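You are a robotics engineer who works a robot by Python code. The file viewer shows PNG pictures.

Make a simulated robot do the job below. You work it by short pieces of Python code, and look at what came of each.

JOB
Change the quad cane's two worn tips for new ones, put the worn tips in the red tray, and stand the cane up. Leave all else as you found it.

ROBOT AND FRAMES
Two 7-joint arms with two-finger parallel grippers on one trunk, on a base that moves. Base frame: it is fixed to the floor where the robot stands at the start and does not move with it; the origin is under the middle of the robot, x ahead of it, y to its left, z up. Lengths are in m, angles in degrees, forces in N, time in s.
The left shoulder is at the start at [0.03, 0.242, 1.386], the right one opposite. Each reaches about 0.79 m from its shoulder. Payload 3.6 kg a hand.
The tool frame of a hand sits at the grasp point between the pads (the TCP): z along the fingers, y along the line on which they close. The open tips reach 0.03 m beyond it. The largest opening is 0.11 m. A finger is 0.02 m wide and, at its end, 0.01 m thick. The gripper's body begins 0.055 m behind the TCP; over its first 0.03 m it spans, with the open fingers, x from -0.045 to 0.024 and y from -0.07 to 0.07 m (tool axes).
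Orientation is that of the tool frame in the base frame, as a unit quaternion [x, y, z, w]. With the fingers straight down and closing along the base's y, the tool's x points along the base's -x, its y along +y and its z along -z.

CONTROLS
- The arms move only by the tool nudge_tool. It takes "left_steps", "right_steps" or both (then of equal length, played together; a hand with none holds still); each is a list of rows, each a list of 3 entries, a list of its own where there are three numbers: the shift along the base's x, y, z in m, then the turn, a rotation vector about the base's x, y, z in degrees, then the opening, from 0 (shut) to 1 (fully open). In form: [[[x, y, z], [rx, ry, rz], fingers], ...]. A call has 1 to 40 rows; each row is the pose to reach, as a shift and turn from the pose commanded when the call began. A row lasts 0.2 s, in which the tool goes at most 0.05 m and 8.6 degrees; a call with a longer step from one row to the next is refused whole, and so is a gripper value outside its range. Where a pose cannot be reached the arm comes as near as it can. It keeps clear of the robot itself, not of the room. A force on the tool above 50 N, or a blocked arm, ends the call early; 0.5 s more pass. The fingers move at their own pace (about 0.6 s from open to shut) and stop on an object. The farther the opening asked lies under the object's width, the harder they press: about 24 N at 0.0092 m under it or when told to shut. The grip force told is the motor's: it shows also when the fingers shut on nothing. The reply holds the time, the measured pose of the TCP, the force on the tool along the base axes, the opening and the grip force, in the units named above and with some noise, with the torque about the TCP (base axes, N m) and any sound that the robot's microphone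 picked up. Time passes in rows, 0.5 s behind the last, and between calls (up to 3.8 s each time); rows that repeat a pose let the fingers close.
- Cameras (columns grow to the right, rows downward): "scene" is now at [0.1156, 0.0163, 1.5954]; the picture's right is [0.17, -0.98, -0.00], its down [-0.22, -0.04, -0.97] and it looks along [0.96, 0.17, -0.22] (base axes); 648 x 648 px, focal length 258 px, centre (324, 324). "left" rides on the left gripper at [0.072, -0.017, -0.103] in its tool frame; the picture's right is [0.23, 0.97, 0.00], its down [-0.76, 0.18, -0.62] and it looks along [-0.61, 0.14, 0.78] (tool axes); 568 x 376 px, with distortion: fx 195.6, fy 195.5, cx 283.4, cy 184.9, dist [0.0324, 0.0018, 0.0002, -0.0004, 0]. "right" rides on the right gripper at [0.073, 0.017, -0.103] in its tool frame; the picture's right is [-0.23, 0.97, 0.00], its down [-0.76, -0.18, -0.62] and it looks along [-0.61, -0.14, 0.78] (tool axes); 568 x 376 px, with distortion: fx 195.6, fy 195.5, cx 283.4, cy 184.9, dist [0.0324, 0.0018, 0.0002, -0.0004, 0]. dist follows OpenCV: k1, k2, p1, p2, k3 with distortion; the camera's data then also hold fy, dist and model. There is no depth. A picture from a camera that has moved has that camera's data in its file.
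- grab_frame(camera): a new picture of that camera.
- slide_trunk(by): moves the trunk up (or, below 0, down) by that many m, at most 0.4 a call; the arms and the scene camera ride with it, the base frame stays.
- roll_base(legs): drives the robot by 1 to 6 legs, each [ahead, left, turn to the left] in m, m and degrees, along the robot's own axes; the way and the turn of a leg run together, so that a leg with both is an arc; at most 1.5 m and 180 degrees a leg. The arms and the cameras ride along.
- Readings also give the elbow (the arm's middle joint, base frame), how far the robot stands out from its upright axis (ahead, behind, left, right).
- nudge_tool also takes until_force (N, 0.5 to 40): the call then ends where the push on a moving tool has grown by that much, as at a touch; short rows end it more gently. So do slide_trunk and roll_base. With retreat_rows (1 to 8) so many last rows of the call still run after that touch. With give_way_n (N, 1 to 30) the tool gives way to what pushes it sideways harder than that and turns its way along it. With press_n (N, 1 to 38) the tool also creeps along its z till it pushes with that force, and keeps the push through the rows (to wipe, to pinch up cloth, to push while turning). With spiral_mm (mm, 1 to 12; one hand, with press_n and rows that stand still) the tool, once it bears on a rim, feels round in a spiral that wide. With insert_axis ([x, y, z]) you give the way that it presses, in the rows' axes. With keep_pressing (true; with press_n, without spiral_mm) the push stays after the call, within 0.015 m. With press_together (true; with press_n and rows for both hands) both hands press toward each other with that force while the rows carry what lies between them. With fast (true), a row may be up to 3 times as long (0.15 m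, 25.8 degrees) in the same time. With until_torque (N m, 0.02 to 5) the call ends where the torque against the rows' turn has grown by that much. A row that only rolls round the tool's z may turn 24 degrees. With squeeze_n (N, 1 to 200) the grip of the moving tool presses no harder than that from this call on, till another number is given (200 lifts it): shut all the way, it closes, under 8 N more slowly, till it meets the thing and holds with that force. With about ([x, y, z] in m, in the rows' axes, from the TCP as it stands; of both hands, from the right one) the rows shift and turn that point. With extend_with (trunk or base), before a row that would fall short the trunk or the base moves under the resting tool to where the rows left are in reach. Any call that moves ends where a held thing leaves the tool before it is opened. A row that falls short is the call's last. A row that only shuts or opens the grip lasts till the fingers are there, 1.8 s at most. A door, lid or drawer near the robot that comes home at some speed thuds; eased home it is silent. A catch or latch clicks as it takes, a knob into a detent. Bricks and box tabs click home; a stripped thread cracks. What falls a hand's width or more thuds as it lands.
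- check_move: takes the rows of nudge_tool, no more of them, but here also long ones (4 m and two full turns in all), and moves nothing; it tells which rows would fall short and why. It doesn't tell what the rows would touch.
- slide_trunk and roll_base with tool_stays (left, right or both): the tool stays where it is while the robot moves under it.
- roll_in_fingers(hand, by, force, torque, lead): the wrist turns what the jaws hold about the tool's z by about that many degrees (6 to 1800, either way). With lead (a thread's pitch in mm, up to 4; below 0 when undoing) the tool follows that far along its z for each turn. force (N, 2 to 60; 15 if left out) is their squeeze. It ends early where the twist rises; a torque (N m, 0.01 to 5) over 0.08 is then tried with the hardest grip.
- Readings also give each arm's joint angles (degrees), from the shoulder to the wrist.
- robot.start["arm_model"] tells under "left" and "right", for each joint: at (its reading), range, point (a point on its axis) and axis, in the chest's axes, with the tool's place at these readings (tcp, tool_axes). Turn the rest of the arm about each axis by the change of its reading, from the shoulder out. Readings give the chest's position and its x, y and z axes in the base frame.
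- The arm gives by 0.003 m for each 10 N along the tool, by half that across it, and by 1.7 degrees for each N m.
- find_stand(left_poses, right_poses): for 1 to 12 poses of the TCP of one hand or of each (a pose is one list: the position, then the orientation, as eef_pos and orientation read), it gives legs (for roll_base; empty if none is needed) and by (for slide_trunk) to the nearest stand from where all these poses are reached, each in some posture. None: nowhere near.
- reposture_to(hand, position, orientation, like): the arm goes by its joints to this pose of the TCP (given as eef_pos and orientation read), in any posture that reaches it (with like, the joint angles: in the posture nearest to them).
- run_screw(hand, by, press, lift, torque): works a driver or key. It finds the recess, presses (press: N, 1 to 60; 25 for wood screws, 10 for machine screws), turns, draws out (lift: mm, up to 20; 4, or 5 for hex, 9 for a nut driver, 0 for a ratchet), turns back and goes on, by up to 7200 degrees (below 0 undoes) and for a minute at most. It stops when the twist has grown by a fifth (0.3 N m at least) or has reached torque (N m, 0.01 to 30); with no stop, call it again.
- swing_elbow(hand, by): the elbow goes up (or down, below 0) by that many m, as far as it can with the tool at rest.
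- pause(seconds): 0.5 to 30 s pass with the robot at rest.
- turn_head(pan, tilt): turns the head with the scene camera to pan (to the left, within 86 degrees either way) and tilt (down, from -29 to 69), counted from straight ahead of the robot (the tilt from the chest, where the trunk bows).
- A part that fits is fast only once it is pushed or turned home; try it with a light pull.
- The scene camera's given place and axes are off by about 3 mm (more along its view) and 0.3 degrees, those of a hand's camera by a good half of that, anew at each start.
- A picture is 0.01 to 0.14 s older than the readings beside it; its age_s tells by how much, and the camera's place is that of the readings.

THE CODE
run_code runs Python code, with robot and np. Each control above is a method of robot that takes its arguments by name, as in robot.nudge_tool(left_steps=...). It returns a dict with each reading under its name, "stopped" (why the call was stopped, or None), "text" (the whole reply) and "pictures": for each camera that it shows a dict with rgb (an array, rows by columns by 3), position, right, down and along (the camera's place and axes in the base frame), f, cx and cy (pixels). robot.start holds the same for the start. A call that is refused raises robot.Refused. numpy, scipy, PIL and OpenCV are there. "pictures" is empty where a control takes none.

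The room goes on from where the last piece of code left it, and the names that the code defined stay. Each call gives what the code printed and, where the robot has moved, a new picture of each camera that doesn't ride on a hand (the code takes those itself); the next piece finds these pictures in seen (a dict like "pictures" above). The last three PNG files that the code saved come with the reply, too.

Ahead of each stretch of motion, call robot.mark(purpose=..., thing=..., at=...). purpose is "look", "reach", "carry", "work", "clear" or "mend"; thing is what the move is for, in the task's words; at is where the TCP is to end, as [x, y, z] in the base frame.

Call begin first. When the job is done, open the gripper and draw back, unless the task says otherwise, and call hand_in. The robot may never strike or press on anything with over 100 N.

Request:
begin()

```text
The code runs in /workdir/runs/start0.
time_s: 0.0
left_eef_pos: [0.5349, 0.196, 1.4391]
left_orientation: [0.0, 1.0, 0.0, 0.0]
left_force: [-0.8, -0.6, -0.4]
left_torque: [0.0, 0.01, -0.01]
left_finger_gap: 0.11
left_grip_force: 0.1
left_joint angles: [121.1, 20.5, -98.8, 53.2, 163.9, -138.0, 86.5]
left_elbow: [0.2949, 0.3243, 1.5299]
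right_eef_pos: [0.4066, -0.1648, 1.3887]
right_orientation: [0.0, 1.0, 0.0, -0.001]
right_force: [-0.7, 0.0, -0.5]
right_torque: [0.05, 0.05, 0.01]
right_finger_gap: 0.1099
right_grip_force: 0.1
right_joint angles: [121.6, 37.4, -93.5, 100.5, -107.1, 124.4, -158.9]
right_elbow: [0.2598, -0.4084, 1.5153]
trunk travel left (down, up): [-0.5, 0.263]
robot x, y, heading: [-0.0013, 0.0021, 0.3]
stands out: [0.585, 0.278, 0.394, 0.473]
chest position: [0.0099, 0.0002, 1.386]
chest axes: [[0.9996, 0.0, -0.0283], [0.0, 1.0, 0.0], [0.0283, 0.0, 0.9996]]
head pan, tilt: [10.1, 12.8]
at 0 s; pictures: scene
```

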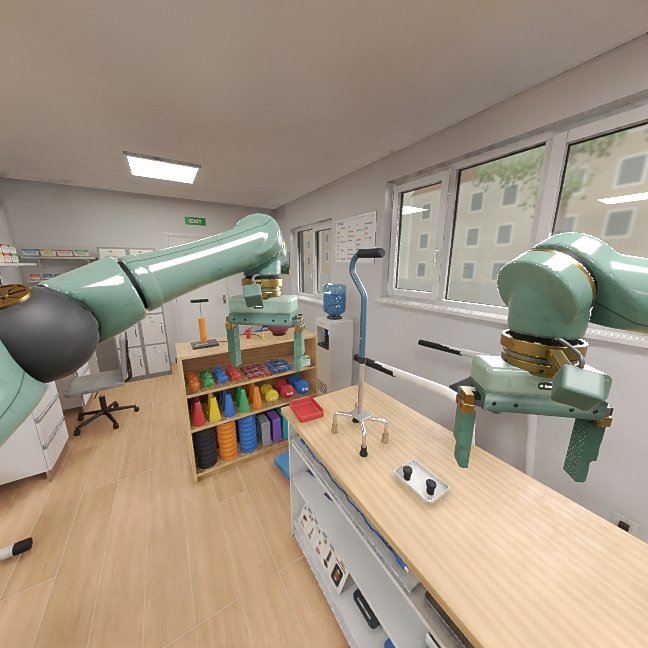

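```python
from PIL import Image
import cv2, json
print(robot.start.keys())
for k,v in robot.start.items():
    if k not in('pictures','text'): print(k, v)
p=robot.start['pictures']['scene']
print({k:v for k,v in p.items() if k!='rgb'})
def save(p,name,box=None,s=1):
    im=Image.fromarray(p['rgb'] if isinstance(p,dict) else p)
    if box: im=im.crop(box)
    if s!=1: im=im.resize((int(im.width*s),int(im.height*s)),Image.LANCZOS)
    im.save(name)
save(p,'a.png',(270,230,480,520),4)
l=robot.grab_frame(camera='left'); r=robot.grab_frame(camera='right')
print(l.keys())
save(l['pictures']['left'],'l.png',None,2);save(r['pictures']['right'],'r.png',None,2)
```

```text
dict_keys(['stopped', 'text', 'time_s', 'left_eef_pos', 'left_orientation', 'left_force', 'left_torque', 'left_finger_gap', 'left_grip_force', 'left_joint angles', 'left_elbow', 'right_eef_pos', 'right_orientation', 'right_force', 'right_torque', 'right_finger_gap', 'right_grip_force', 'right_joint angles', 'right_elbow', 'trunk travel left (down, up)', 'robot x, y, heading', 'stands out', 'chest position', 'chest axes', 'head pan, tilt', 'pictures', 'arm_model'])
stopped None
time_s 0.0
left_eef_pos [0.5349, 0.196, 1.4391]
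left_orientation [0.0, 1.0, 0.0, 0.0]
left_force [-0.8, -0.6, -0.4]
left_torque [0.0, 0.01, -0.01]
left_finger_gap 0.11
left_grip_force 0.1
left_joint angles [121.1, 20.5, -98.8, 53.2, 163.9, -138.0, 86.5]
left_elbow [0.2949, 0.3243, 1.5299]
right_eef_pos [0.4066, -0.1648, 1.3887]
right_orientation [0.0, 1.0, 0.0, -0.001]
right_force [-0.7, 0.0, -0.5]
right_torque [0.05, 0.05, 0.01]
right_finger_gap 0.1099
right_grip_force 0.1
right_joint angles [121.6, 37.4, -93.5, 100.5, -107.1, 124.4, -158.9]
right_elbow [0.2598, -0.4084, 1.5153]
trunk travel left (down, up) [-0.5, 0.263]
robot x, y, heading [-0.0013, 0.0021, 0.3]
stands out [0.585, 0.278, 0.394, 0.473]
chest position [0.0099, 0.0002, 1.386]
chest axes [[0.9996, 0.0, -0.0283], [0.0, 1.0, 0.0], [0.0283, 0.0, 0.9996]]
head pan, tilt [10.1, 12.8]
arm_model {'left': {'at': [121.15, 20.53, -98.76, 53.2, 163.86, -138.01, 86.45], 'range': [[-66.0, 170.0], [-23.0, 147.0], [-147.0, 147.0], [2.0, 144.0], [-164.0, 164.0], [-164.0, 164.0], [-172.0, 172.0]], 'point': [[0.0193, 0.1737, 0.0002], [0.0193, 0.2417, 0.0002], [0.0943, 0.2746, 0.0456], [0.2803, 0.3242, 0.1529], [0.3644, 0.2996, 0.1938], [0.5172, 0.1956, 0.2584], [0.5188, 0.1956, 0.2034]], 'axis': [[0.0, -1.0, 0.0], [-0.5177, 0.0, 0.8556], [-0.8012, -0.3508, -0.4848], [0.4659, 0.1426, -0.8733], [-0.7806, 0.531, -0.3298], [-0.8783, -0.0541, 0.4751], [-0.0288, 0.0001, 0.9996]], 'slides': [False, False, False, False, False, False, False], 'tcp': [0.5227, 0.1956, 0.0684], 'tool_axes': [[-0.9996, -0.0007, -0.0288], [-0.0007, 1.0, -0.0002], [0.0288, -0.0001, -0.9996]]}, 'right': {'at': [121.64, 37.43, -93.55, 100.46, -107.13, 124.4, -158.86], 'range': [[-66.0, 170.0], [-23.0, 147.0], [-147.0, 147.0], [2.0, 144.0], [-164.0, 164.0], [-164.0, 164.0], [-172.0, 172.0]], 'point': [[0.0193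, -0.1737, 0.0002], [0.0193, -0.2417, 0.0003], [0.0826, -0.2986, 0.0393], [0.2462, -0.4082, 0.1381], [0.3069, -0.3394, 0.1686], [0.3886, -0.1652, 0.2049], [0.3901, -0.1651, 0.1499]], 'axis': [[0.0, -1.0, 0.0], [0.525, 0.0, -0.8511], [0.6759, -0.6077, 0.4169], [-0.492, 0.0492, 0.8692], [0.4169, 0.8898, 0.1857], [-0.2984, 0.808, -0.508], [0.0277, 0.0007, -0.9996]], 'slides': [False, False, False, False, False, False, False], 'tcp': [0.3938, -0.165, 0.015], 'tool_axes': [[-0.9996, -0.0002, -0.0277], [-0.0002, 1.0, 0.0007], [0.0277, 0.0007, -0.9996]]}}
{'position': array([0.1156, 0.0163, 1.5954]), 'right': array([ 1.747e-01, -9.846e-01, -1.000e-04]), 'down': array([-0.2194, -0.0388, -0.9749]), 'along': array([ 0.9599,  0.1703, -0.2228]), 'f': 257.8, 'cx': 324.0, 'cy': 324.0, 'age_s': 0.02}
dict_keys(['stopped', 'text', 'taken', 'pictures'])
at 0 s; pictures: a.png, l.png, r.png
```

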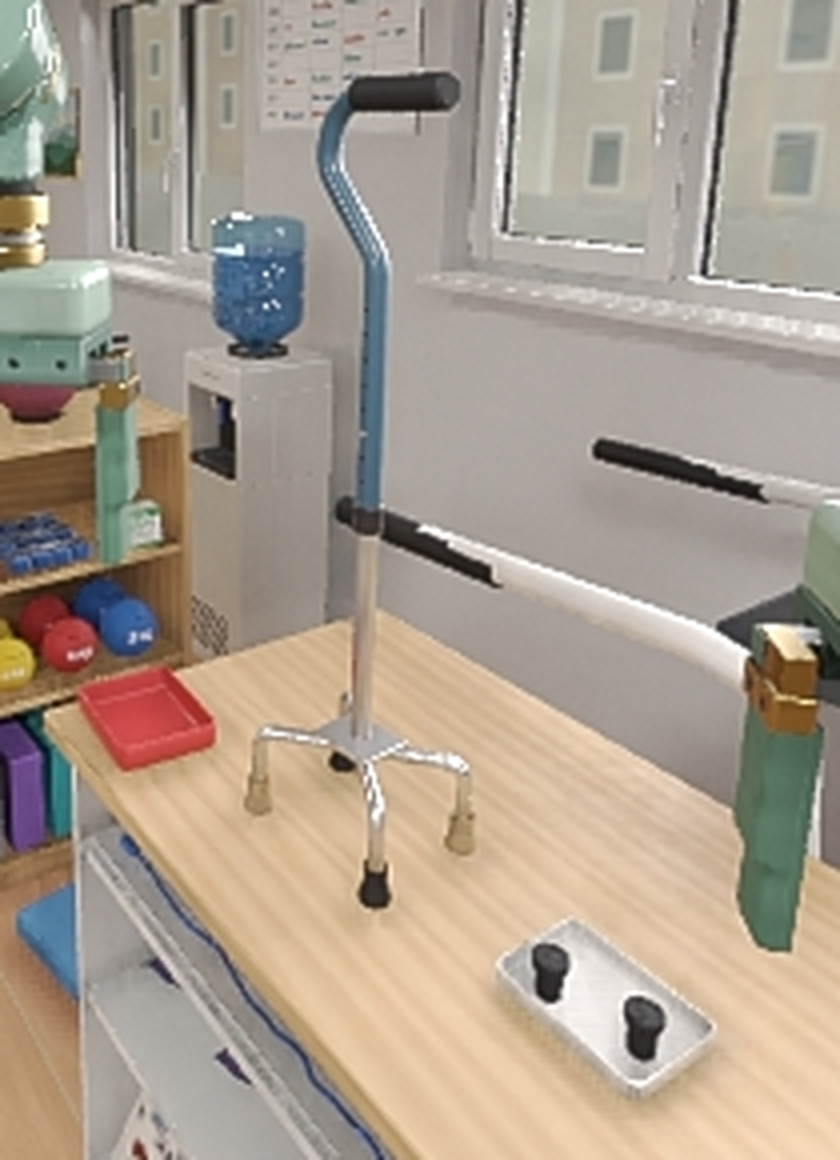

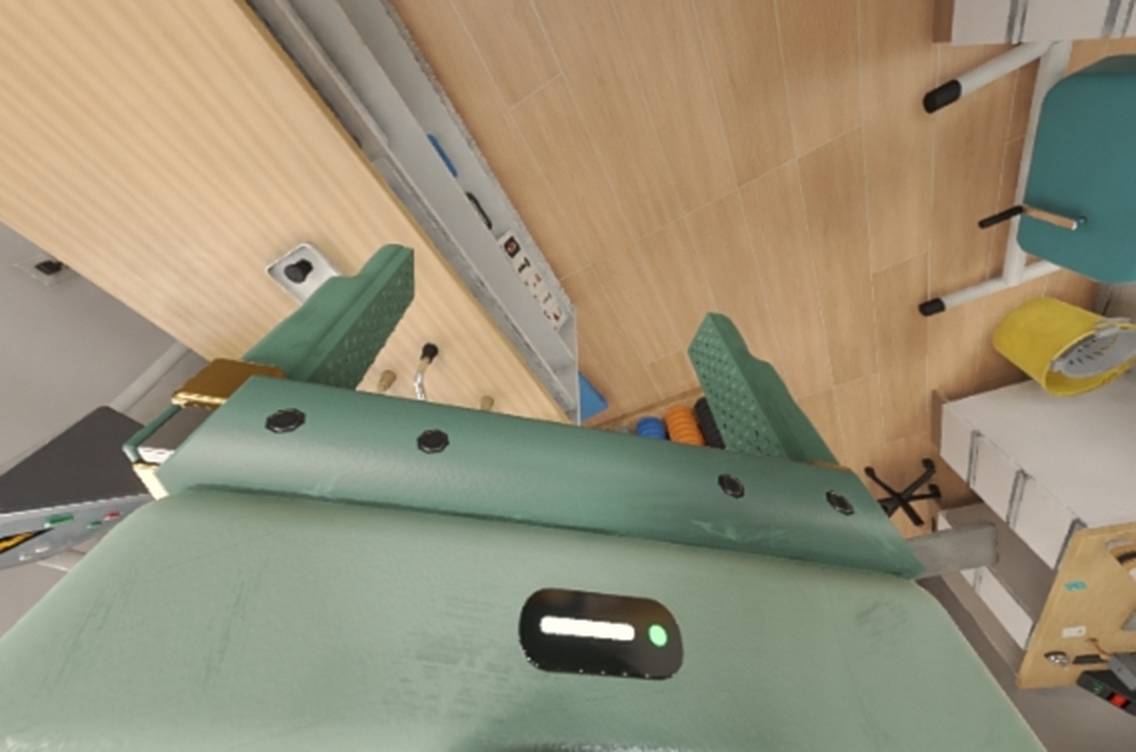

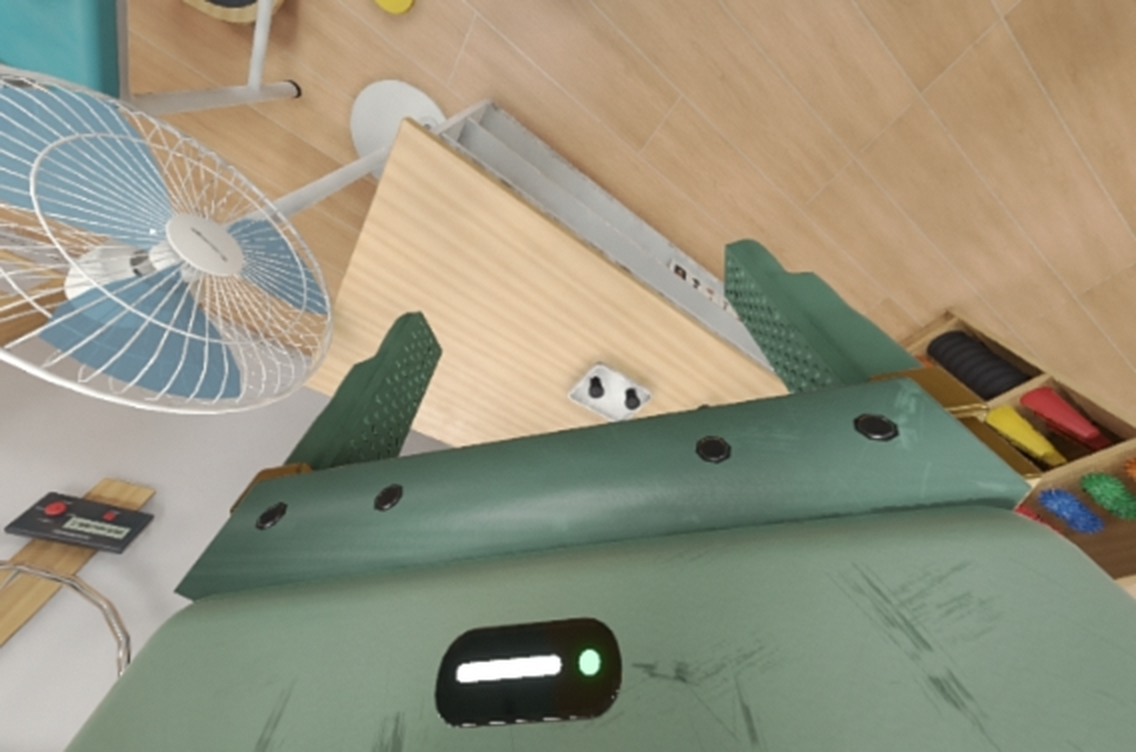

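```python
from scipy.spatial.transform import Rotation as Rot
from scipy.optimize import least_squares
np.set_printoptions(precision=4,suppress=True,linewidth=150)
pl=l['pictures']['left'];pr=r['pictures']['right'];ps=p
print({k:v for k,v in pl.items() if k!='rgb'})
def ray(p,u,v):
    fx=p['f'];fy=p.get('fy',fx)
    if 'dist' in p:
        K=np.array([[fx,0,p['cx']],[0,fy,p['cy']],[0,0,1]])
        x,y=cv2.undistortPoints(np.array([[[u,v]]],float),K,np.array(p['dist'],float))[0,0]
    else: x=(u-p['cx'])/fx;y=(v-p['cy'])/fy
    d=np.array(p['along'])+x*np.array(p['right'])+y*np.array(p['down'])
    return np.array(p['position']),d/np.linalg.norm(d)
def proj(p,X):
    X=np.atleast_2d(X)-np.array(p['position'])
    x=X@np.array(p['right']);y=X@np.array(p['down']);z=X@np.array(p['along'])
    x=x/z;y=y/z
    if 'dist' in p:
        k1,k2,p1,p2,k3=p['dist'];r2=x*x+y*y;f=1+k1*r2+k2*r2**2+k3*r2**3
        x,y=x*f+2*p1*x*y+p2*(r2+2*x*x),y*f+p1*(r2+2*y*y)+2*p2*x*y
    return np.c_[p['cx']+p['f']*x,p['cy']+p.get('fy',p['f'])*y].squeeze()
def tri(*obs):
    A=np.zeros((3,3));b=np.zeros(3)
    for p,u,v in obs:
        o,d=ray(p,u,v);M=np.eye(3)-np.outer(d,d);A+=M;b+=M@o
    X=np.linalg.solve(A,b)
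    return X,[np.round(proj(p,X)-[u,v],1) for p,u,v in obs]
def onz(p,u,v,z):
    o,d=ray(p,u,v);return o+d*(z-o[2])/d[2]
S=lambda x,y:(ps,270+x/4,230+y/4)
print('black near',tri(S(374,888),(pl,430/2,352/2)))
print('worn R',tri(S(460,835),(pl,387/2,378/2)))
print('worn L',tri(S(257,797),(pl,487/2,402/2)))
print('new near',tri(S(643,1012),(pl,296/2,271/2),(pr,596/2,391/2)))
print('new far',tri(S(550,958),(pr,632/2,403/2)))
print('corner',tri(S(45,716),(pl,572/2,422/2)))
print('tray corner',tri(S(637,1085),(pl,305/2,243/2),(pr,599/2,363/2)))
```

```text
{'position': array([0.4641, 0.18  , 1.544 ]), 'right': array([-0.2279,  0.9737, -0.0009]), 'down': array([0.7604, 0.1786, 0.6244]), 'along': array([ 0.6081,  0.1416, -0.781 ]), 'f': 195.6, 'cx': 283.4, 'cy': 184.9, 'fy': 195.5, 'dist': array([ 0.0324,  0.0018,  0.0002, -0.0004,  0.    ]), 'model': 'radial', 'age_s': 0.044}
black near (array([0.9881, 0.0157, 0.8937]), [array([ 0.2, -0.2]), array([ 0.2, -0.1])])
worn R (array([ 1.0722, -0.0691,  0.9013]), [array([ 0.2, -0.2]), array([ 0.3, -0.2])])
worn L (array([1.0905, 0.1439, 0.9061]), [array([ 0.1, -0.1]), array([ 0.1, -0.1])])
new near (array([ 0.8562, -0.205 ,  0.9079]), [array([1.6, 2.1]), array([-0.3,  0.4]), array([1.3, 0.8])])
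new far (array([ 0.9234, -0.1411,  0.8901]), [array([0.8, 1.5]), array([0.8, 0.9])])
corner (array([0.9044, 0.3008, 1.1014]), [array([ 2.7, -1.2]), array([ 2.9, -1.3])])
tray corner (array([ 0.8071, -0.1907,  0.8876]), [array([1.2, 1.9]), array([ 0.3, -0.6]), array([0.9, 1.6])])
at 0 s; pictures: none, as the robot has not moved
```

```python
zt=0.88
for n,xy in dict(cornerNL=(45,716),cornerFL=(385,610),edge=(412,1158),redA=(78,700),redB=(165,680),redC=(215,745),redD=(125,770),bk=(342,765),bn=(374,900),wl=(257,808),wr=(460,846)).items():
    print(n,onz(*S(*xy),zt))
print('edge',onz(ps,470,640,zt),onz(ps,640,538,zt))
print('corner R', onz(pr,403/2,118/2,zt), onz(pr,320/2,380/2,zt))
print('floor',onz(pr,490/2,100/2,0),onz(pr,398/2,125/2,0.02),onz(ps,293,535,0),onz(ps,345,645,0))
print('floor left', onz(pl,940/2,97/2,0.03),onz(pl,930/2,305/2,0.03),onz(pl,1000/2,340/2,0),onz(ps,50,480,0),onz(ps,195,482,0),onz(ps,277,466,0))
save(ps,'a.png',(315,385,465,515),7)
```

```text
cornerNL [1.2443 0.438  0.88  ]
cornerFL [1.628  0.0165 0.88  ]
edge [ 0.7303 -0.0181  0.88  ]
redA [1.2887 0.4082 0.88  ]
redB [1.3588 0.3073 0.88  ]
redC [1.2184 0.2132 0.88  ]
redD [1.1499 0.3076 0.88  ]
bk [1.204  0.0591 0.88  ]
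bn [0.9874 0.016  0.88  ]
wl [1.1072 0.1465 0.88  ]
wr [ 1.082  -0.0699  0.88  ]
edge [ 0.5142 -0.2031  0.88  ] [ 0.8031 -0.7245  0.88  ]
corner R [ 0.3485 -0.3718  0.88  ] [ 0.7191 -0.749   0.88  ]
floor [ 0.3874 -0.4063  0.    ] [ 0.3842 -0.7096  0.02  ] [1.3024 0.4179 0.    ] [0.894  0.0627 0.    ]
floor left [0.3266 1.3321 0.03  ] [0.9434 1.8828 0.03  ] [1.0404 2.3566 0.    ] [1.375  2.3591 0.    ] [1.5511 1.2596 0.    ] [1.8106 0.706  0.    ]
at 0 s; pictures: a.png
```

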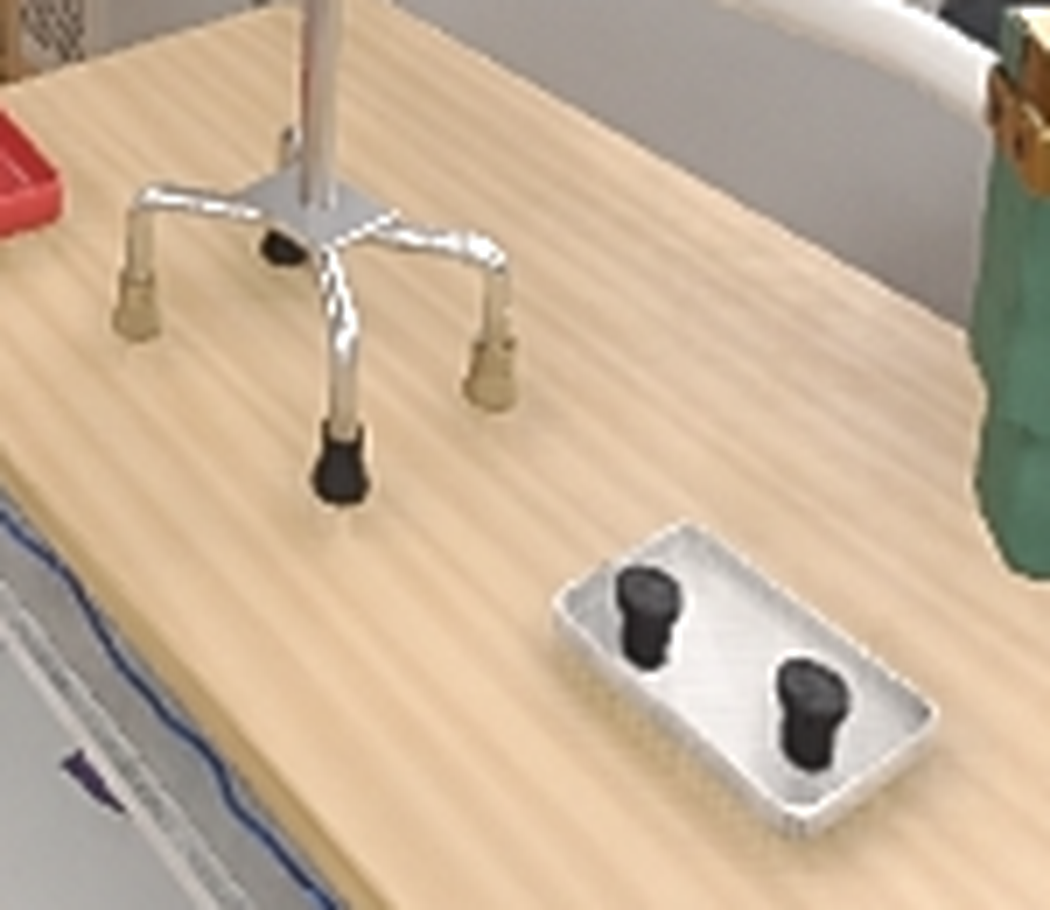

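```python
robot.mark(purpose='look',thing='counter and quad cane',at=robot.start['left_eef_pos'])
o=robot.turn_head(pan=0,tilt=43); print(o['text'])
```

```text
time_s: 1.4
left_eef_pos: [0.5352, 0.1957, 1.4391]
left_orientation: [0.0, 1.0, 0.0, 0.0]
left_force: [-0.8, -0.4, 0.4]
left_torque: [0.01, 0.02, 0.01]
left_finger_gap: 0.11
left_grip_force: 0.1
left_joint angles: [121.1, 20.4, -98.8, 53.0, 163.9, -138.1, 86.4]
left_elbow: [0.2949, 0.3243, 1.5299]
right_eef_pos: [0.4065, -0.165, 1.3891]
right_orientation: [0.0, 1.0, 0.0, -0.001]
right_force: [-0.4, 0.0, -0.3]
right_torque: [0.0, -0.01, 0.0]
right_finger_gap: 0.1099
right_grip_force: 0.1
right_joint angles: [121.7, 37.5, -93.6, 100.4, -107.1, 124.5, -158.9]
right_elbow: [0.2602, -0.4094, 1.5153]
trunk travel left (down, up): [-0.5, 0.263]
robot x, y, heading: [-0.0013, 0.0021, 0.3]
stands out: [0.585, 0.278, 0.393, 0.473]
chest position: [0.0099, 0.0002, 1.386]
chest axes: [[0.9996, 0.0, -0.0283], [0.0, 1.0, 0.0], [0.0283, 0.0, 0.9996]]
head pan, tilt: [0.0, 43.1]
at 1 s; pictures: scene
```

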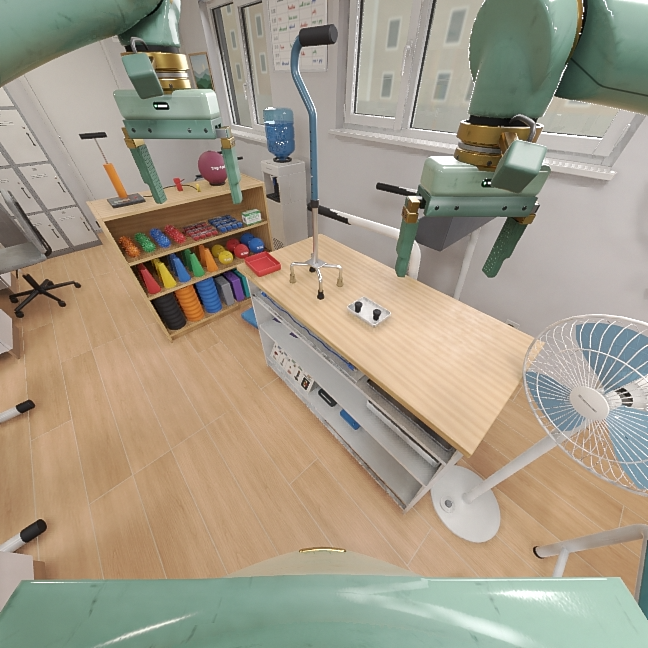

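```python
p2=seen['scene'];print({k:v for k,v in p2.items() if k!='rgb'})
print('corner',tri((p2,471,455),(pr,403/2,118/2)))
print(onz(p2,471,454,zt),onz(p2,236,267,zt),onz(p2,322,233,zt),onz(p2,324,548,0.3))
# cane profile in the vertical plane through its axis, along the counter
U=np.array([0.743,0.669,0]);W=np.array([0.669,-0.743,0]);C=np.array([1.095,0.038,0.88])
def onplane(p,u,v,P0,n):
    o,d=ray(p,u,v);return o+d*((P0-o)@n)/(d@n)
for n,xy in dict(plate=(361,738),collar=(367,520),bend1=(377,270),bend2=(330,160),h0=(352,95),h1=(448,90)).items():
    X=onplane(*S(*xy),C,W);print(n,X,(X-C)@U,X[2]-.88)
print('fan hub',tri((p2,588,402),(pr,205/2,243/2)))
print('rail end',tri((p2,312,206),S(342,510)))
print('cooler',onz(ps,340,410,0))
AM=robot.start['arm_model']
def fk(hand,q,chest=None,full=False):
    m=AM[hand];R=np.eye(3);t=np.zeros(3);pts=[]
    for i in range(7):
        a=np.array(m['axis'][i]);a=a/np.linalg.norm(a);P=np.array(m['point'][i]);pts.append(R@P+t)
        Ri=Rot.from_rotvec(a*np.radians(q[i]-m['at'][i])).as_matrix()
        t=R@(P-Ri@P)+t;R=R@Ri
    pos=R@np.array(m['tcp'])+t;Rt=R@np.array(m['tool_axes']).T;pts=np.array(pts)
    if chest is not None:
        cp,ca=chest;ca=np.array(ca).T;pos=ca@pos+cp;Rt=ca@Rt;pts=pts@ca.T+cp
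    return (pos,Rt,pts) if full else (pos,Rt)
ch=(np.array(o['chest position']),o['chest axes'])
print(fk('left',o['left_joint angles'],ch,True))
print(fk('left',o['left_joint angles'],(ch[0],np.array(ch[1]).T),True))
print(fk('left',[0]*7,None,True)); print(fk('right',[0]*7,None,True))
```

```text
{'position': array([0.1065, 0.0001, 1.5478]), 'right': array([ 0.0008, -1.    ,  0.    ]), 'down': array([-0.6834, -0.0005, -0.73  ]), 'along': array([ 0.73  ,  0.0006, -0.6834]), 'f': 257.8, 'cx': 324.0, 'cy': 324.0, 'age_s': 0.034}
corner (array([ 0.3508, -0.3704,  0.8712]), [array([2.2, 0.7]), array([1.9, 0.5])])
[ 0.3515 -0.3618  0.88  ] [1.2334 0.4377 0.88  ] [1.63   0.0135 0.88  ] [0.2355 0.0003 0.3   ]
plate [1.0927 0.0359 0.987 ] -0.0030908067123596628 0.1069755072619647
collar [1.0945 0.0375 1.2274] -0.0007072865261204212 0.34741354920069434
bend1 [1.093  0.0362 1.4767] -0.002680993020170578 0.5967216418720088
bend2 [1.1488 0.0864 1.5767] 0.07235213383746118 0.6966507447996652
h0 [1.1258 0.0657 1.6369] 0.041429306277967225 0.75690842734174
h1 [ 1.0321 -0.0187  1.6365] -0.08468255049055964 0.7565198866946566
fan hub (array([ 0.4112, -0.6014,  1.023 ]), [array([ 3.1, -0.2]), array([ 2.8, -0.3])])
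rail end (array([1.6773, 0.0807, 1.0221]), [array([-1.6, -0.1]), array([1.5, 0.1])])
cooler [2.7285 0.2965 0.    ]
(array([0.5347, 0.1956, 1.4393]), array([[-1.    , -0.0003, -0.0006],
       [-0.0003,  1.    ,  0.0009],
       [ 0.0006,  0.0008, -1.    ]]), array([[0.0292, 0.1739, 1.3857],
       [0.0292, 0.2419, 1.3857],
       [0.1056, 0.2746, 1.4289],
       [0.2947, 0.3237, 1.5307],
       [0.38  , 0.2992, 1.5692],
       [0.5347, 0.1954, 1.6293],
       [0.5347, 0.1955, 1.5743]]))
(array([0.5308, 0.1956, 1.4689]), array([[-0.9984, -0.0003,  0.056 ],
       [-0.0003,  1.    ,  0.0009],
       [-0.056 ,  0.0008, -0.9984]]), array([[0.0292, 0.1739, 1.3867],
       [0.0292, 0.2419, 1.3867],
       [0.103 , 0.2746, 1.4342],
       [0.2861, 0.3237, 1.5466],
       [0.369 , 0.2992, 1.5898],
       [0.5201, 0.1954, 1.6586],
       [0.5232, 0.1955, 1.6037]]))
(array([ 0.0198,  0.2418, -0.79  ]), array([[-1.    , -0.0001,  0.0006],
       [-0.0001,  1.    ,  0.0001],
       [-0.0006,  0.    , -1.    ]]), array([[ 0.0193,  0.1737,  0.0002],
       [ 0.0193,  0.2417,  0.0002],
       [ 0.0194,  0.2418, -0.0934],
       [ 0.0487,  0.2417, -0.3119],
       [ 0.0196,  0.2418, -0.4041],
       [ 0.0196,  0.2418, -0.5999],
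       [ 0.0197,  0.2418, -0.6549]]))
(array([ 0.0198, -0.2418, -0.7898]), array([[-1.    , -0.0001,  0.0004],
       [-0.0001,  1.    ,  0.0001],
       [-0.0004,  0.0001, -1.    ]]), array([[ 0.0193, -0.1737,  0.0002],
       [ 0.0194, -0.2417,  0.0001],
       [ 0.0194, -0.2417, -0.0935],
       [ 0.0487, -0.2417, -0.3118],
       [ 0.0195, -0.2417, -0.404 ],
       [ 0.0197, -0.2417, -0.5998],
       [ 0.0197, -0.2418, -0.6549]]))
at 1 s; pictures: none, as the robot has not moved
```

```python
def Rx(a):return Rot.from_euler('x',a,degrees=True).as_matrix()
def Ry(a):return Rot.from_euler('y',a,degrees=True).as_matrix()
def Rz(a):return Rot.from_euler('z',a,degrees=True).as_matrix()
DOWN=np.diag([-1.,1,-1])
def ik(hand,pos,R,chest,q0,wel=0.02):
    m=AM[hand];lo,hi=np.array(m['range']).T
    sg=1 if hand=='left' else -1
    def f(q):
        p_,R_,pts=fk(hand,q,chest,True)
        return np.r_[(p_-pos)*10,Rot.from_matrix(R_@R.T).as_rotvec()*2,(q-q0)*2e-5,wel*(q[1]-30)/57]
    s=least_squares(f,np.clip(q0,lo+1,hi-1),bounds=(lo,hi))
    p_,R_,pts=fk(hand,s.x,chest,True)
    return np.round(s.x,0),round(np.linalg.norm(p_-pos),4),pts[3].round(3),pts[5].round(3)
chw=(np.array([0.01,0,1.24]),np.eye(3))
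FW=Ry(-90)@DOWN
print(FW)
for nm,P,R in [('pre',(0.44,0.01,1.17),Rz(-15)@FW),('grasp',(0.545,-0.02,1.17),Rz(-15)@FW),('hold',(0.47,0.27,1.30),Rz(-15)@Rx(-90)@FW)]:
  for fl in (0,180):
    print(nm,fl,ik('left',np.array(P),R@Rz(fl),chw,np.array([30,20,-30,90,90,-20,0.])))
for nm,P,R in [('wl',(0.33,0.02,1.22),Rz(-15)@Rx(90)@DOWN),('wr',(0.47,-0.02,1.38),Rz(-15)@Rx(90)@DOWN),('red',(0.445,0.255,0.93),Rz(-30)@Rx(40)@DOWN),('n1',(0.563,-0.27,0.92),DOWN),('n2',(0.565,-0.36,0.92),DOWN)]:
  for fl in (0,90,180,-90):
    print(nm,fl,ik('right',np.array(P),R@Rz(fl),chw,np.array([60,30,-60,80,-60,60,-90.])))
```

```text
[[-0.  0.  1.]
 [ 0.  1.  0.]
 [-1.  0. -0.]]
pre 0 (array([  65.,   24.,  -83.,  132.,   16., -109.,  113.]), np.float64(0.0), array([0.301, 0.341, 1.119]), array([0.256, 0.059, 1.17 ]))
pre 180 (array([ 66.,  24., -84., 132., 126., 109.,  44.]), np.float64(0.0), array([0.303, 0.341, 1.124]), array([0.256, 0.059, 1.17 ]))
grasp 0 (array([ 74.,  19., -86., 108.,  12., -87., 112.]), np.float64(0.0), array([0.323, 0.316, 1.161]), array([0.361, 0.029, 1.17 ]))
grasp 180 (array([ 75.,  19., -86., 108., 141.,  87.,  61.]), np.float64(0.0), array([0.323, 0.316, 1.161]), array([0.361, 0.029, 1.17 ]))
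hold 0 (array([ 34.,  30.,   5., 137.,  61., -89., 132.]), np.float64(0.0), array([0.205, 0.399, 1.034]), array([0.286, 0.319, 1.3  ]))
hold 180 (array([ 34.,  30.,   4., 137.,  61., -89., -48.]), np.float64(0.0), array([0.204, 0.401, 1.035]), array([0.286, 0.319, 1.3  ]))
wl 0 (array([  39.,   30.,  -41.,  139., -134.,   48.,  -94.]), np.float64(0.0), array([ 0.224, -0.382,  1.038]), array([ 0.281, -0.164,  1.22 ]))
wl 90 (array([  39.,   30.,  -40.,  139., -134.,   49.,   -5.]), np.float64(0.0), array([ 0.223, -0.38 ,  1.036]), array([ 0.281, -0.164,  1.22 ]))
wl 180 (array([ 40.,  31., -42., 139.,  70., -47., -68.]), np.float64(0.0), array([ 0.226, -0.386,  1.043]), array([ 0.281, -0.163,  1.22 ]))
wl -90 (array([  48.,   37.,  -50.,  139., -136.,   38., -172.]), np.float64(0.0), array([ 0.236, -0.411,  1.077]), array([ 0.281, -0.164,  1.22 ]))
wr 0 (array([  74.,   30.,  -40.,  104.,  -95.,   52., -114.]), np.float64(0.0), array([ 0.304, -0.383,  1.185]), array([ 0.421, -0.204,  1.38 ]))
wr 90 (array([ 74.,  30., -40., 104., -95.,  52., -24.]), np.float64(0.0), array([ 0.304, -0.382,  1.185]), array([ 0.421, -0.204,  1.38 ]))
wr 180 (array([ 74.,  30., -40., 104., -95.,  52.,  66.]), np.float64(0.0), array([ 0.304, -0.382,  1.184]), array([ 0.421, -0.204,  1.38 ]))
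wr -90 (array([ 144.,   31., -139.,  104.,  -98.,  -40., -114.]), np.float64(0.0), array([ 0.208, -0.386,  1.453]), array([ 0.421, -0.204,  1.38 ]))
red 0 (array([  65.,  -17.,  -90.,   58., -143.,   54.,  -81.]), np.float64(0.0), array([ 0.292, -0.122,  1.119]), array([0.384, 0.149, 1.076]))
red 90 (array([  65.,  -17.,  -90.,   58.,   65.,  -54., -143.]), np.float64(0.0), array([ 0.292, -0.122,  1.118]), array([0.384, 0.149, 1.075]))
red 180 (array([ 65., -17., -90.,  58.,  65., -54., -53.]), np.float64(0.0), array([ 0.292, -0.122,  1.117]), array([0.384, 0.149, 1.076]))
red -90 (array([  65.,  -17.,  -91.,   58., -143.,   53., -170.]), np.float64(0.0), array([ 0.293, -0.122,  1.12 ]), array([0.384, 0.149, 1.076]))
n1 0 (array([  93.,   27., -125.,   61.,  -90.,   72., -172.]), np.float64(0.0013), array([ 0.318, -0.364,  1.237]), array([ 0.56 , -0.269,  1.11 ]))
n1 90 (array([  85.,   30., -109.,   59., -106.,   82.,  -85.]), np.float64(0.0), array([ 0.311, -0.374,  1.208]), array([ 0.563, -0.27 ,  1.11 ]))
n1 180 (array([  85.,   30., -108.,   59., -108.,   83.,    5.]), np.float64(0.0), array([ 0.311, -0.375,  1.205]), array([ 0.563, -0.27 ,  1.11 ]))
n1 -90 (array([ 103.,   31., -147.,   95., -137.,   33., -172.]), np.float64(0.0411), array([ 0.302, -0.39 ,  1.28 ]), array([ 0.441, -0.257,  1.064]))
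n2 0 (array([  96.,   36., -131.,   65.,  -90.,   66., -172.]), np.float64(0.0109), array([ 0.295, -0.408,  1.247]), array([ 0.541, -0.345,  1.109]))
n2 90 (array([  95.,   31., -136.,   53.,  -76.,   70.,  -99.]), np.float64(0.0), array([ 0.309, -0.384,  1.242]), array([ 0.565, -0.36 ,  1.11 ]))
n2 180 (array([  59.,   31.,  -46.,   53., -164.,  113.,  -27.]), np.float64(0.0), array([ 0.277, -0.387,  1.114]), array([ 0.565, -0.36 ,  1.11 ]))
n2 -90 (array([ 100.,   43., -147.,   90., -147.,   26., -172.]), np.float64(0.0448), array([ 0.27 , -0.441,  1.258]), array([ 0.437, -0.344,  1.043]))
at 1 s; pictures: none, as the robot has not moved
```

```python
def brief(o,hands=('left','right')):
    print('stopped:',o['stopped'],'t',o.get('time_s'))
    for h in hands:
        print(h,o[h+'_eef_pos'],o[h+'_orientation'],'F',o[h+'_force'],'T',o[h+'_torque'],'gap',o[h+'_finger_gap'],o[h+'_grip_force'],'\n   q',o[h+'_joint angles'],'el',o[h+'_elbow'])
    known=set(robot.start.keys())
    for ln in o['text'].split('\n'):
        if ln.split(':')[0] not in known: print('  >>',ln)
robot.mark(purpose='reach',thing='quad cane',at=[0.535,0.196,1.29])
o=robot.slide_trunk(by=-0.15);print(o['text'])
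```

```text
time_s: 3.7
left_eef_pos: [0.5412, 0.1974, 1.2822]
left_orientation: [-0.001, 1.0, 0.001, -0.003]
left_force: [-0.3, 0.5, 0.4]
left_torque: [0.03, -0.03, 0.0]
left_finger_gap: 0.11
left_grip_force: 0.0
left_joint angles: [124.6, 25.3, -94.3, 62.8, 163.9, -139.9, 93.9]
left_elbow: [0.316, 0.3497, 1.3693]
right_eef_pos: [0.4034, -0.1653, 1.2401]
right_orientation: [0.0, 1.0, 0.001, 0.0]
right_force: [0.7, 0.2, -0.4]
right_torque: [0.0, 0.0, 0.01]
right_finger_gap: 0.1099
right_grip_force: 0.1
right_joint angles: [130.6, 39.6, -96.1, 106.7, -101.3, 120.8, -153.6]
right_elbow: [0.2749, -0.4171, 1.3796]
trunk travel left (down, up): [-0.35, 0.413]
robot x, y, heading: [-0.0014, 0.0021, 0.3]
stands out: [0.594, 0.278, 0.417, 0.483]
chest position: [0.0388, 0.0006, 1.2354]
chest axes: [[0.9943, 0.0, -0.1067], [0.0, 1.0, -0.0001], [0.1067, 0.0001, 0.9943]]
head pan, tilt: [0.0, 43.1]
at 4 s; pictures: scene
```

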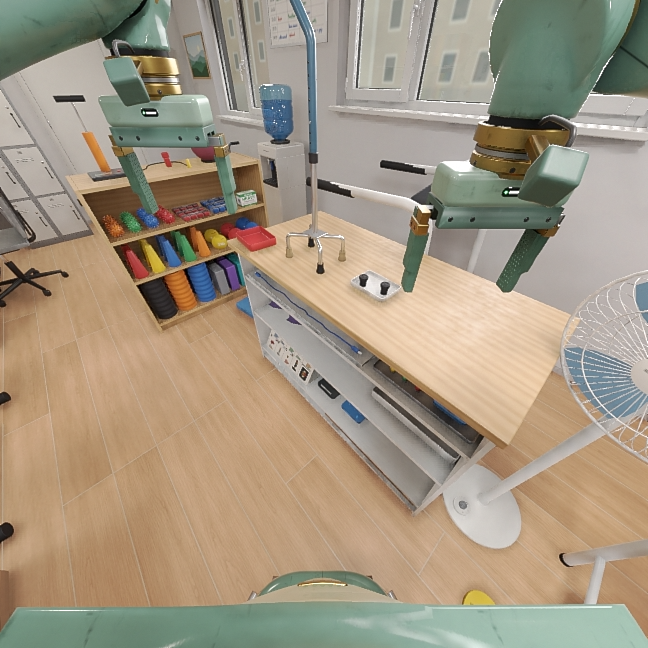

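```python
p3=seen['scene'];print({k:v for k,v in p3.items() if k!='rgb'})
for z in (0,0.3,0.6,0.9): print(onz(p3,324,571,z))
print('corner',tri((p2,471,454),(p3,508,443),(pr,403/2,118/2)))
print(onz(p3,508,443,zt),onz(p3,227,241,zt))
O=np.array([0.350,-0.366,0]);ang=np.radians(42.2);U=np.array([np.cos(ang),np.sin(ang),0]);W=np.array([np.sin(ang),-np.cos(ang),0])
stand=O+0.85*U-0.385*W;hd=-47.8
x0,y0,h0=o['robot x, y, heading']
th=np.radians(hd-h0)
def V(t):return np.array([[np.sin(t),-(1-np.cos(t))],[1-np.cos(t),np.sin(t)]])/t
d=Rz(-h0)[:2,:2]@(stand[:2]-[x0,y0]);al=np.linalg.solve(V(th),d);print(stand,d,al)
for s in np.linspace(0.1,1,10):
    P=np.r_[V(th*s)@al*s,0];R=Rz(np.degrees(th*s))
    uw=lambda X:np.array([(X-O)@U,(X-O)@W]).round(2)
    print(uw(P),'L',uw(P+R@[0.541,0.197,0]),'R',uw(P+R@[0.403,-0.165,0]),'Re',uw(P+R@[0.275,-0.417,0]))
print(uw(C))
```

```text
{'position': array([0.1421, 0.0001, 1.3959]), 'right': array([ 0.0008, -1.    ,  0.0001]), 'down': array([-0.6829, -0.0006, -0.7305]), 'along': array([ 0.7305,  0.0005, -0.6829]), 'f': 257.8, 'cx': 324.0, 'cy': 324.0, 'age_s': 0.027}
[0.219 0.    0.   ]
[0.2025 0.     0.3   ]
[0.186  0.0001 0.6   ]
[0.1694 0.0001 0.9   ]
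corner (array([ 0.3523, -0.3675,  0.8752]), [array([1.4, 0.4]), array([2.3, 1.1]), array([2.8, 1.1])])
[ 0.3524 -0.3608  0.88  ] [1.2368 0.4344 0.88  ]
[0.7211 0.4902 0.    ] [0.725  0.4843] [0.4786 0.7598]
[ 0.07 -0.53] L [ 0.59 -0.27] R [ 0.23 -0.12] Re [-0.04 -0.04]
[ 0.16 -0.54] L [ 0.65 -0.24] R [ 0.28 -0.12] Re [ 0.   -0.07]
[ 0.25 -0.55] L [ 0.71 -0.2 ] R [ 0.34 -0.12] Re [ 0.06 -0.09]
[ 0.34 -0.54] L [ 0.77 -0.16] R [ 0.39 -0.11] Re [ 0.11 -0.1 ]
[ 0.43 -0.53] L [ 0.83 -0.12] R [ 0.44 -0.1 ] Re [ 0.16 -0.11]
[ 0.52 -0.52] L [ 0.88 -0.07] R [ 0.49 -0.08] Re [ 0.21 -0.12]
[ 0.61 -0.49] L [ 0.93 -0.02] R [ 0.54 -0.06] Re [ 0.27 -0.12]
[ 0.69 -0.46] L [0.97 0.04] R [ 0.59 -0.04] Re [ 0.32 -0.12]
[ 0.77 -0.42] L [1.01 0.1 ] R [ 0.64 -0.01] Re [ 0.38 -0.12]
[ 0.85 -0.38] L [1.04 0.16] R [0.68 0.02] Re [ 0.43 -0.11]
[0.82 0.2 ]
at 4 s; pictures: none, as the robot has not moved
```

```python
robot.mark(purpose='reach',thing='quad cane',at=(stand+Rz(hd)@[0.541,0.197,1.282]).tolist())
o=robot.roll_base(legs=[[float(al[0]),float(al[1]),float(hd-h0)]]);print(o['text'])
p4=robot.grab_frame(camera='scene')['pictures']['scene']
save(p4,'a.png',(150,230,550,430),3.5)
pl=robot.grab_frame(camera='left')['pictures']['left'];pr=robot.grab_frame(camera='right')['pictures']['right']
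save(pl,'l.png',None,2);save(pr,'r.png',None,2)
```

```text
time_s: 10.6
left_eef_pos: [1.2323, 0.2155, 1.2823]
left_orientation: [0.407, 0.914, 0.002, -0.004]
left_force: [0.5, 0.7, 0.6]
left_torque: [0.03, 0.01, 0.0]
left_finger_gap: 0.11
left_grip_force: 0.0
left_joint angles: [124.5, 25.2, -94.3, 62.8, 163.8, -139.8, 93.8]
left_elbow: [1.1948, 0.4844, 1.3709]
right_eef_pos: [0.8707, 0.0776, 1.2395]
right_orientation: [0.408, 0.913, 0.0, -0.001]
right_force: [0.0, 0.0, -0.2]
right_torque: [0.01, 0.0, 0.02]
right_finger_gap: 0.1099
right_grip_force: 0.0
right_joint angles: [130.5, 39.6, -96.1, 106.7, -101.3, 120.7, -153.6]
right_elbow: [0.5936, 0.0055, 1.3777]
trunk travel left (down, up): [-0.349, 0.414]
robot x, y, heading: [0.7239, 0.4894, -47.8]
stands out: [0.596, 0.297, 0.417, 0.482]
chest position: [0.7491, 0.4596, 1.2363]
chest axes: [[0.6639, -0.74, -0.1079], [0.7443, 0.6678, -0.0002], [0.0722, -0.0801, 0.9942]]
head pan, tilt: [0.0, 43.1]
cut short: leg 1
at 11 s; pictures: scene, a.png, l.png, r.png
```

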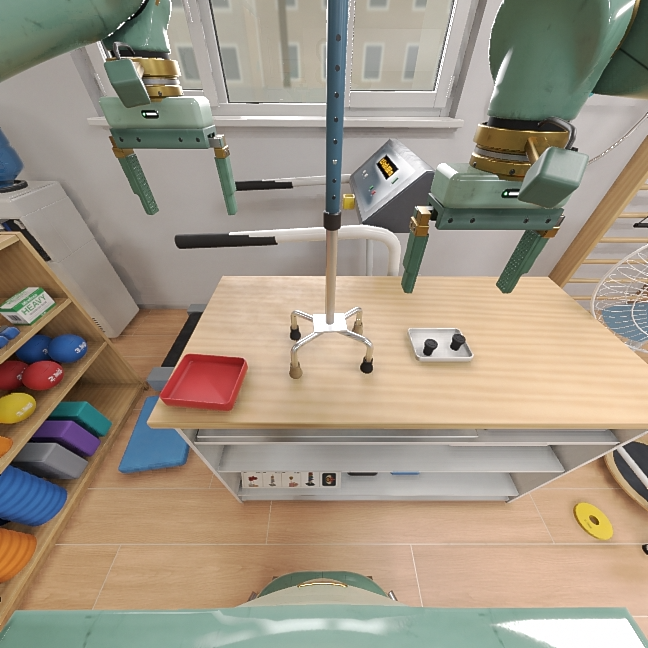

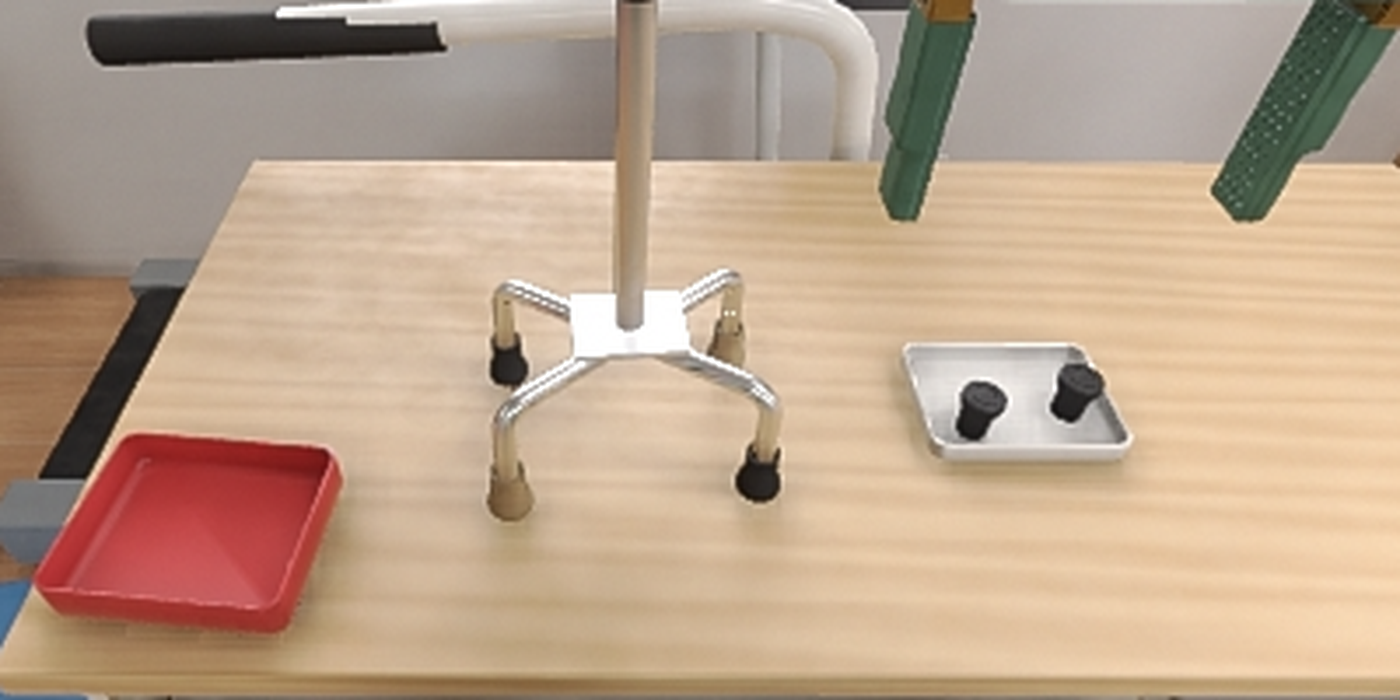

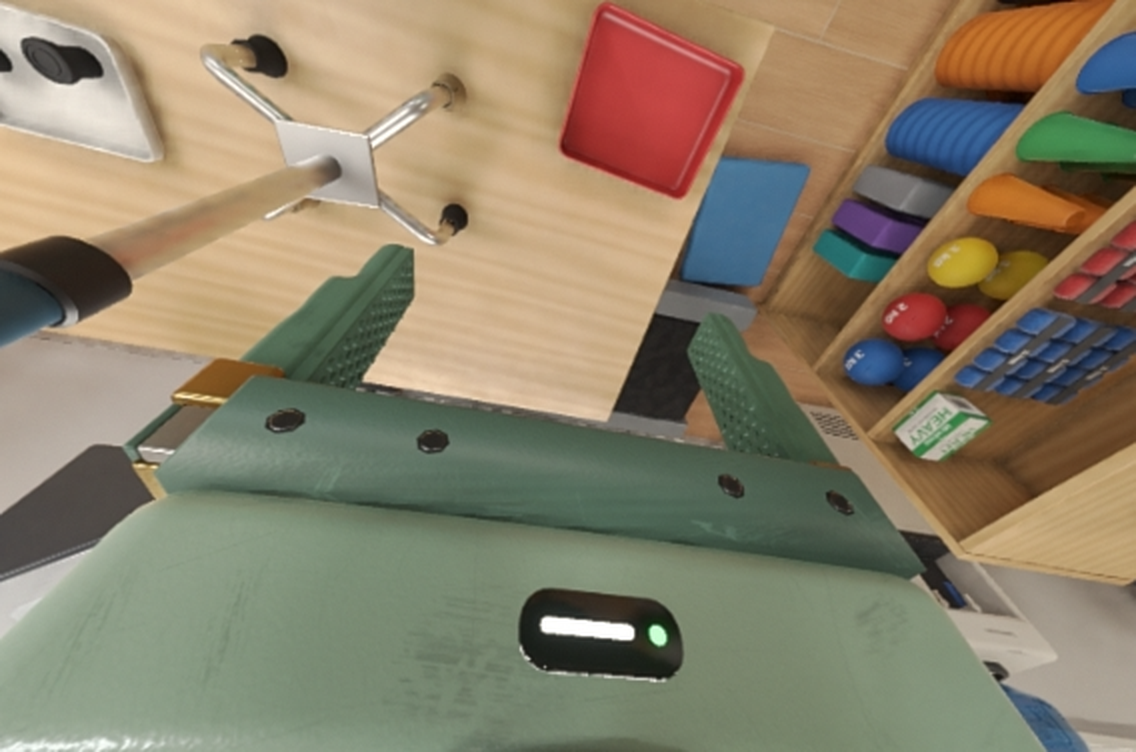

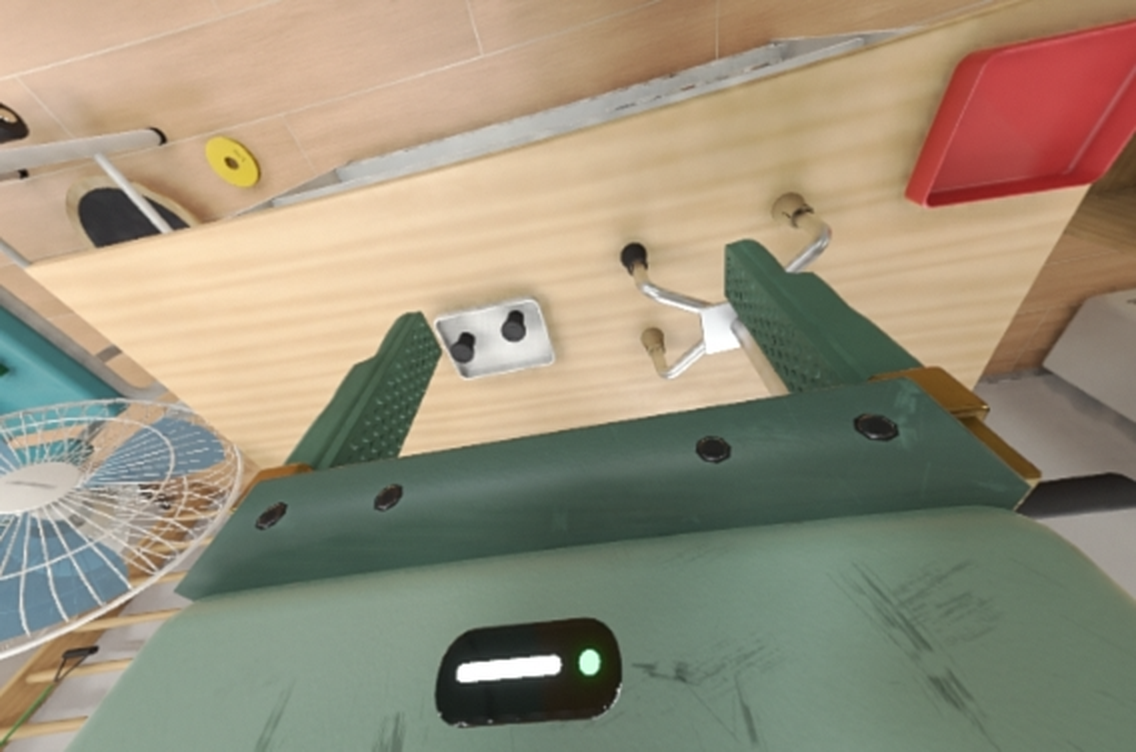

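```python
RW=Rz(-47.8);TW=np.array([0.7239,0.4894,0])
toW=lambda X:RW.T@(np.array(X)-TW)
toB=lambda X:RW@np.array(X)+TW
def picW(p):
    q=dict(p);q['position']=toW(p['position'])
    for k in('right','down','along'):q[k]=RW.T@np.array(p[k])
    return q
def grab(c,n=4):
    ims=[robot.grab_frame(camera=c)['pictures'][c] for _ in range(n)]
    q=picW(ims[-1]);q['rgb']=np.mean([i['rgb'].astype(float) for i in ims],0).round().astype(np.uint8);return q
def pose(o,h):return toW(o[h+'_eef_pos']),RW.T@Rot.from_quat(o[h+'_orientation']).as_matrix()
def chestW(o):return toW(o['chest position']),np.array(o['chest axes'])@RW
s0,l0,r0=grab('scene'),grab('left'),grab('right')
from PIL import ImageDraw
def zoom(p,box,s,name=None,pts=None,lines=None,gamma=1):
    a=p['rgb']
    if gamma!=1:a=((a/255.)**gamma*255).astype(np.uint8)
    im=Image.fromarray(a).crop(box);im=im.resize((int(im.width*s),int(im.height*s)),Image.BICUBIC)
    d=ImageDraw.Draw(im)
    T=lambda X:(np.atleast_2d(proj(p,X))+PO-box[:2])*s
    if pts is not None:
        for x,y in T(pts):d.line([x-5,y,x+5,y],fill=(255,0,0));d.line([x,y-5,x,y+5],fill=(255,0,0))
    for L in (lines or []):d.line([tuple(x) for x in T(L)],fill=(0,255,255))
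    if name:im.save(name)
    return im
PO=0.0
zoom(s0,(280,295,390,390),10,'a.png');zoom(l0,(0,0,250,140),5,'l.png');zoom(r0,(205,85,425,200),6,'r.png')
print(pose(o,'left'),pose(o,'right'),chestW(o))
```

```text
(array([0.5444, 0.1926, 1.2823]), array([[-1.    ,  0.0036, -0.0089],
       [ 0.0036,  1.    ,  0.0004],
       [ 0.0089,  0.0004, -1.    ]])) (array([ 0.4037, -0.1679,  1.2395]), array([[-1.    ,  0.0062, -0.0018],
       [ 0.0062,  1.    , -0.0008],
       [ 0.0018, -0.0008, -1.    ]])) (array([ 0.039 , -0.0013,  1.2363]), array([[ 0.9942, -0.0053, -0.1079],
       [ 0.0053,  1.    , -0.0002],
       [ 0.1078, -0.0003,  0.9942]]))
at 11 s; pictures: a.png, l.png, r.png
```

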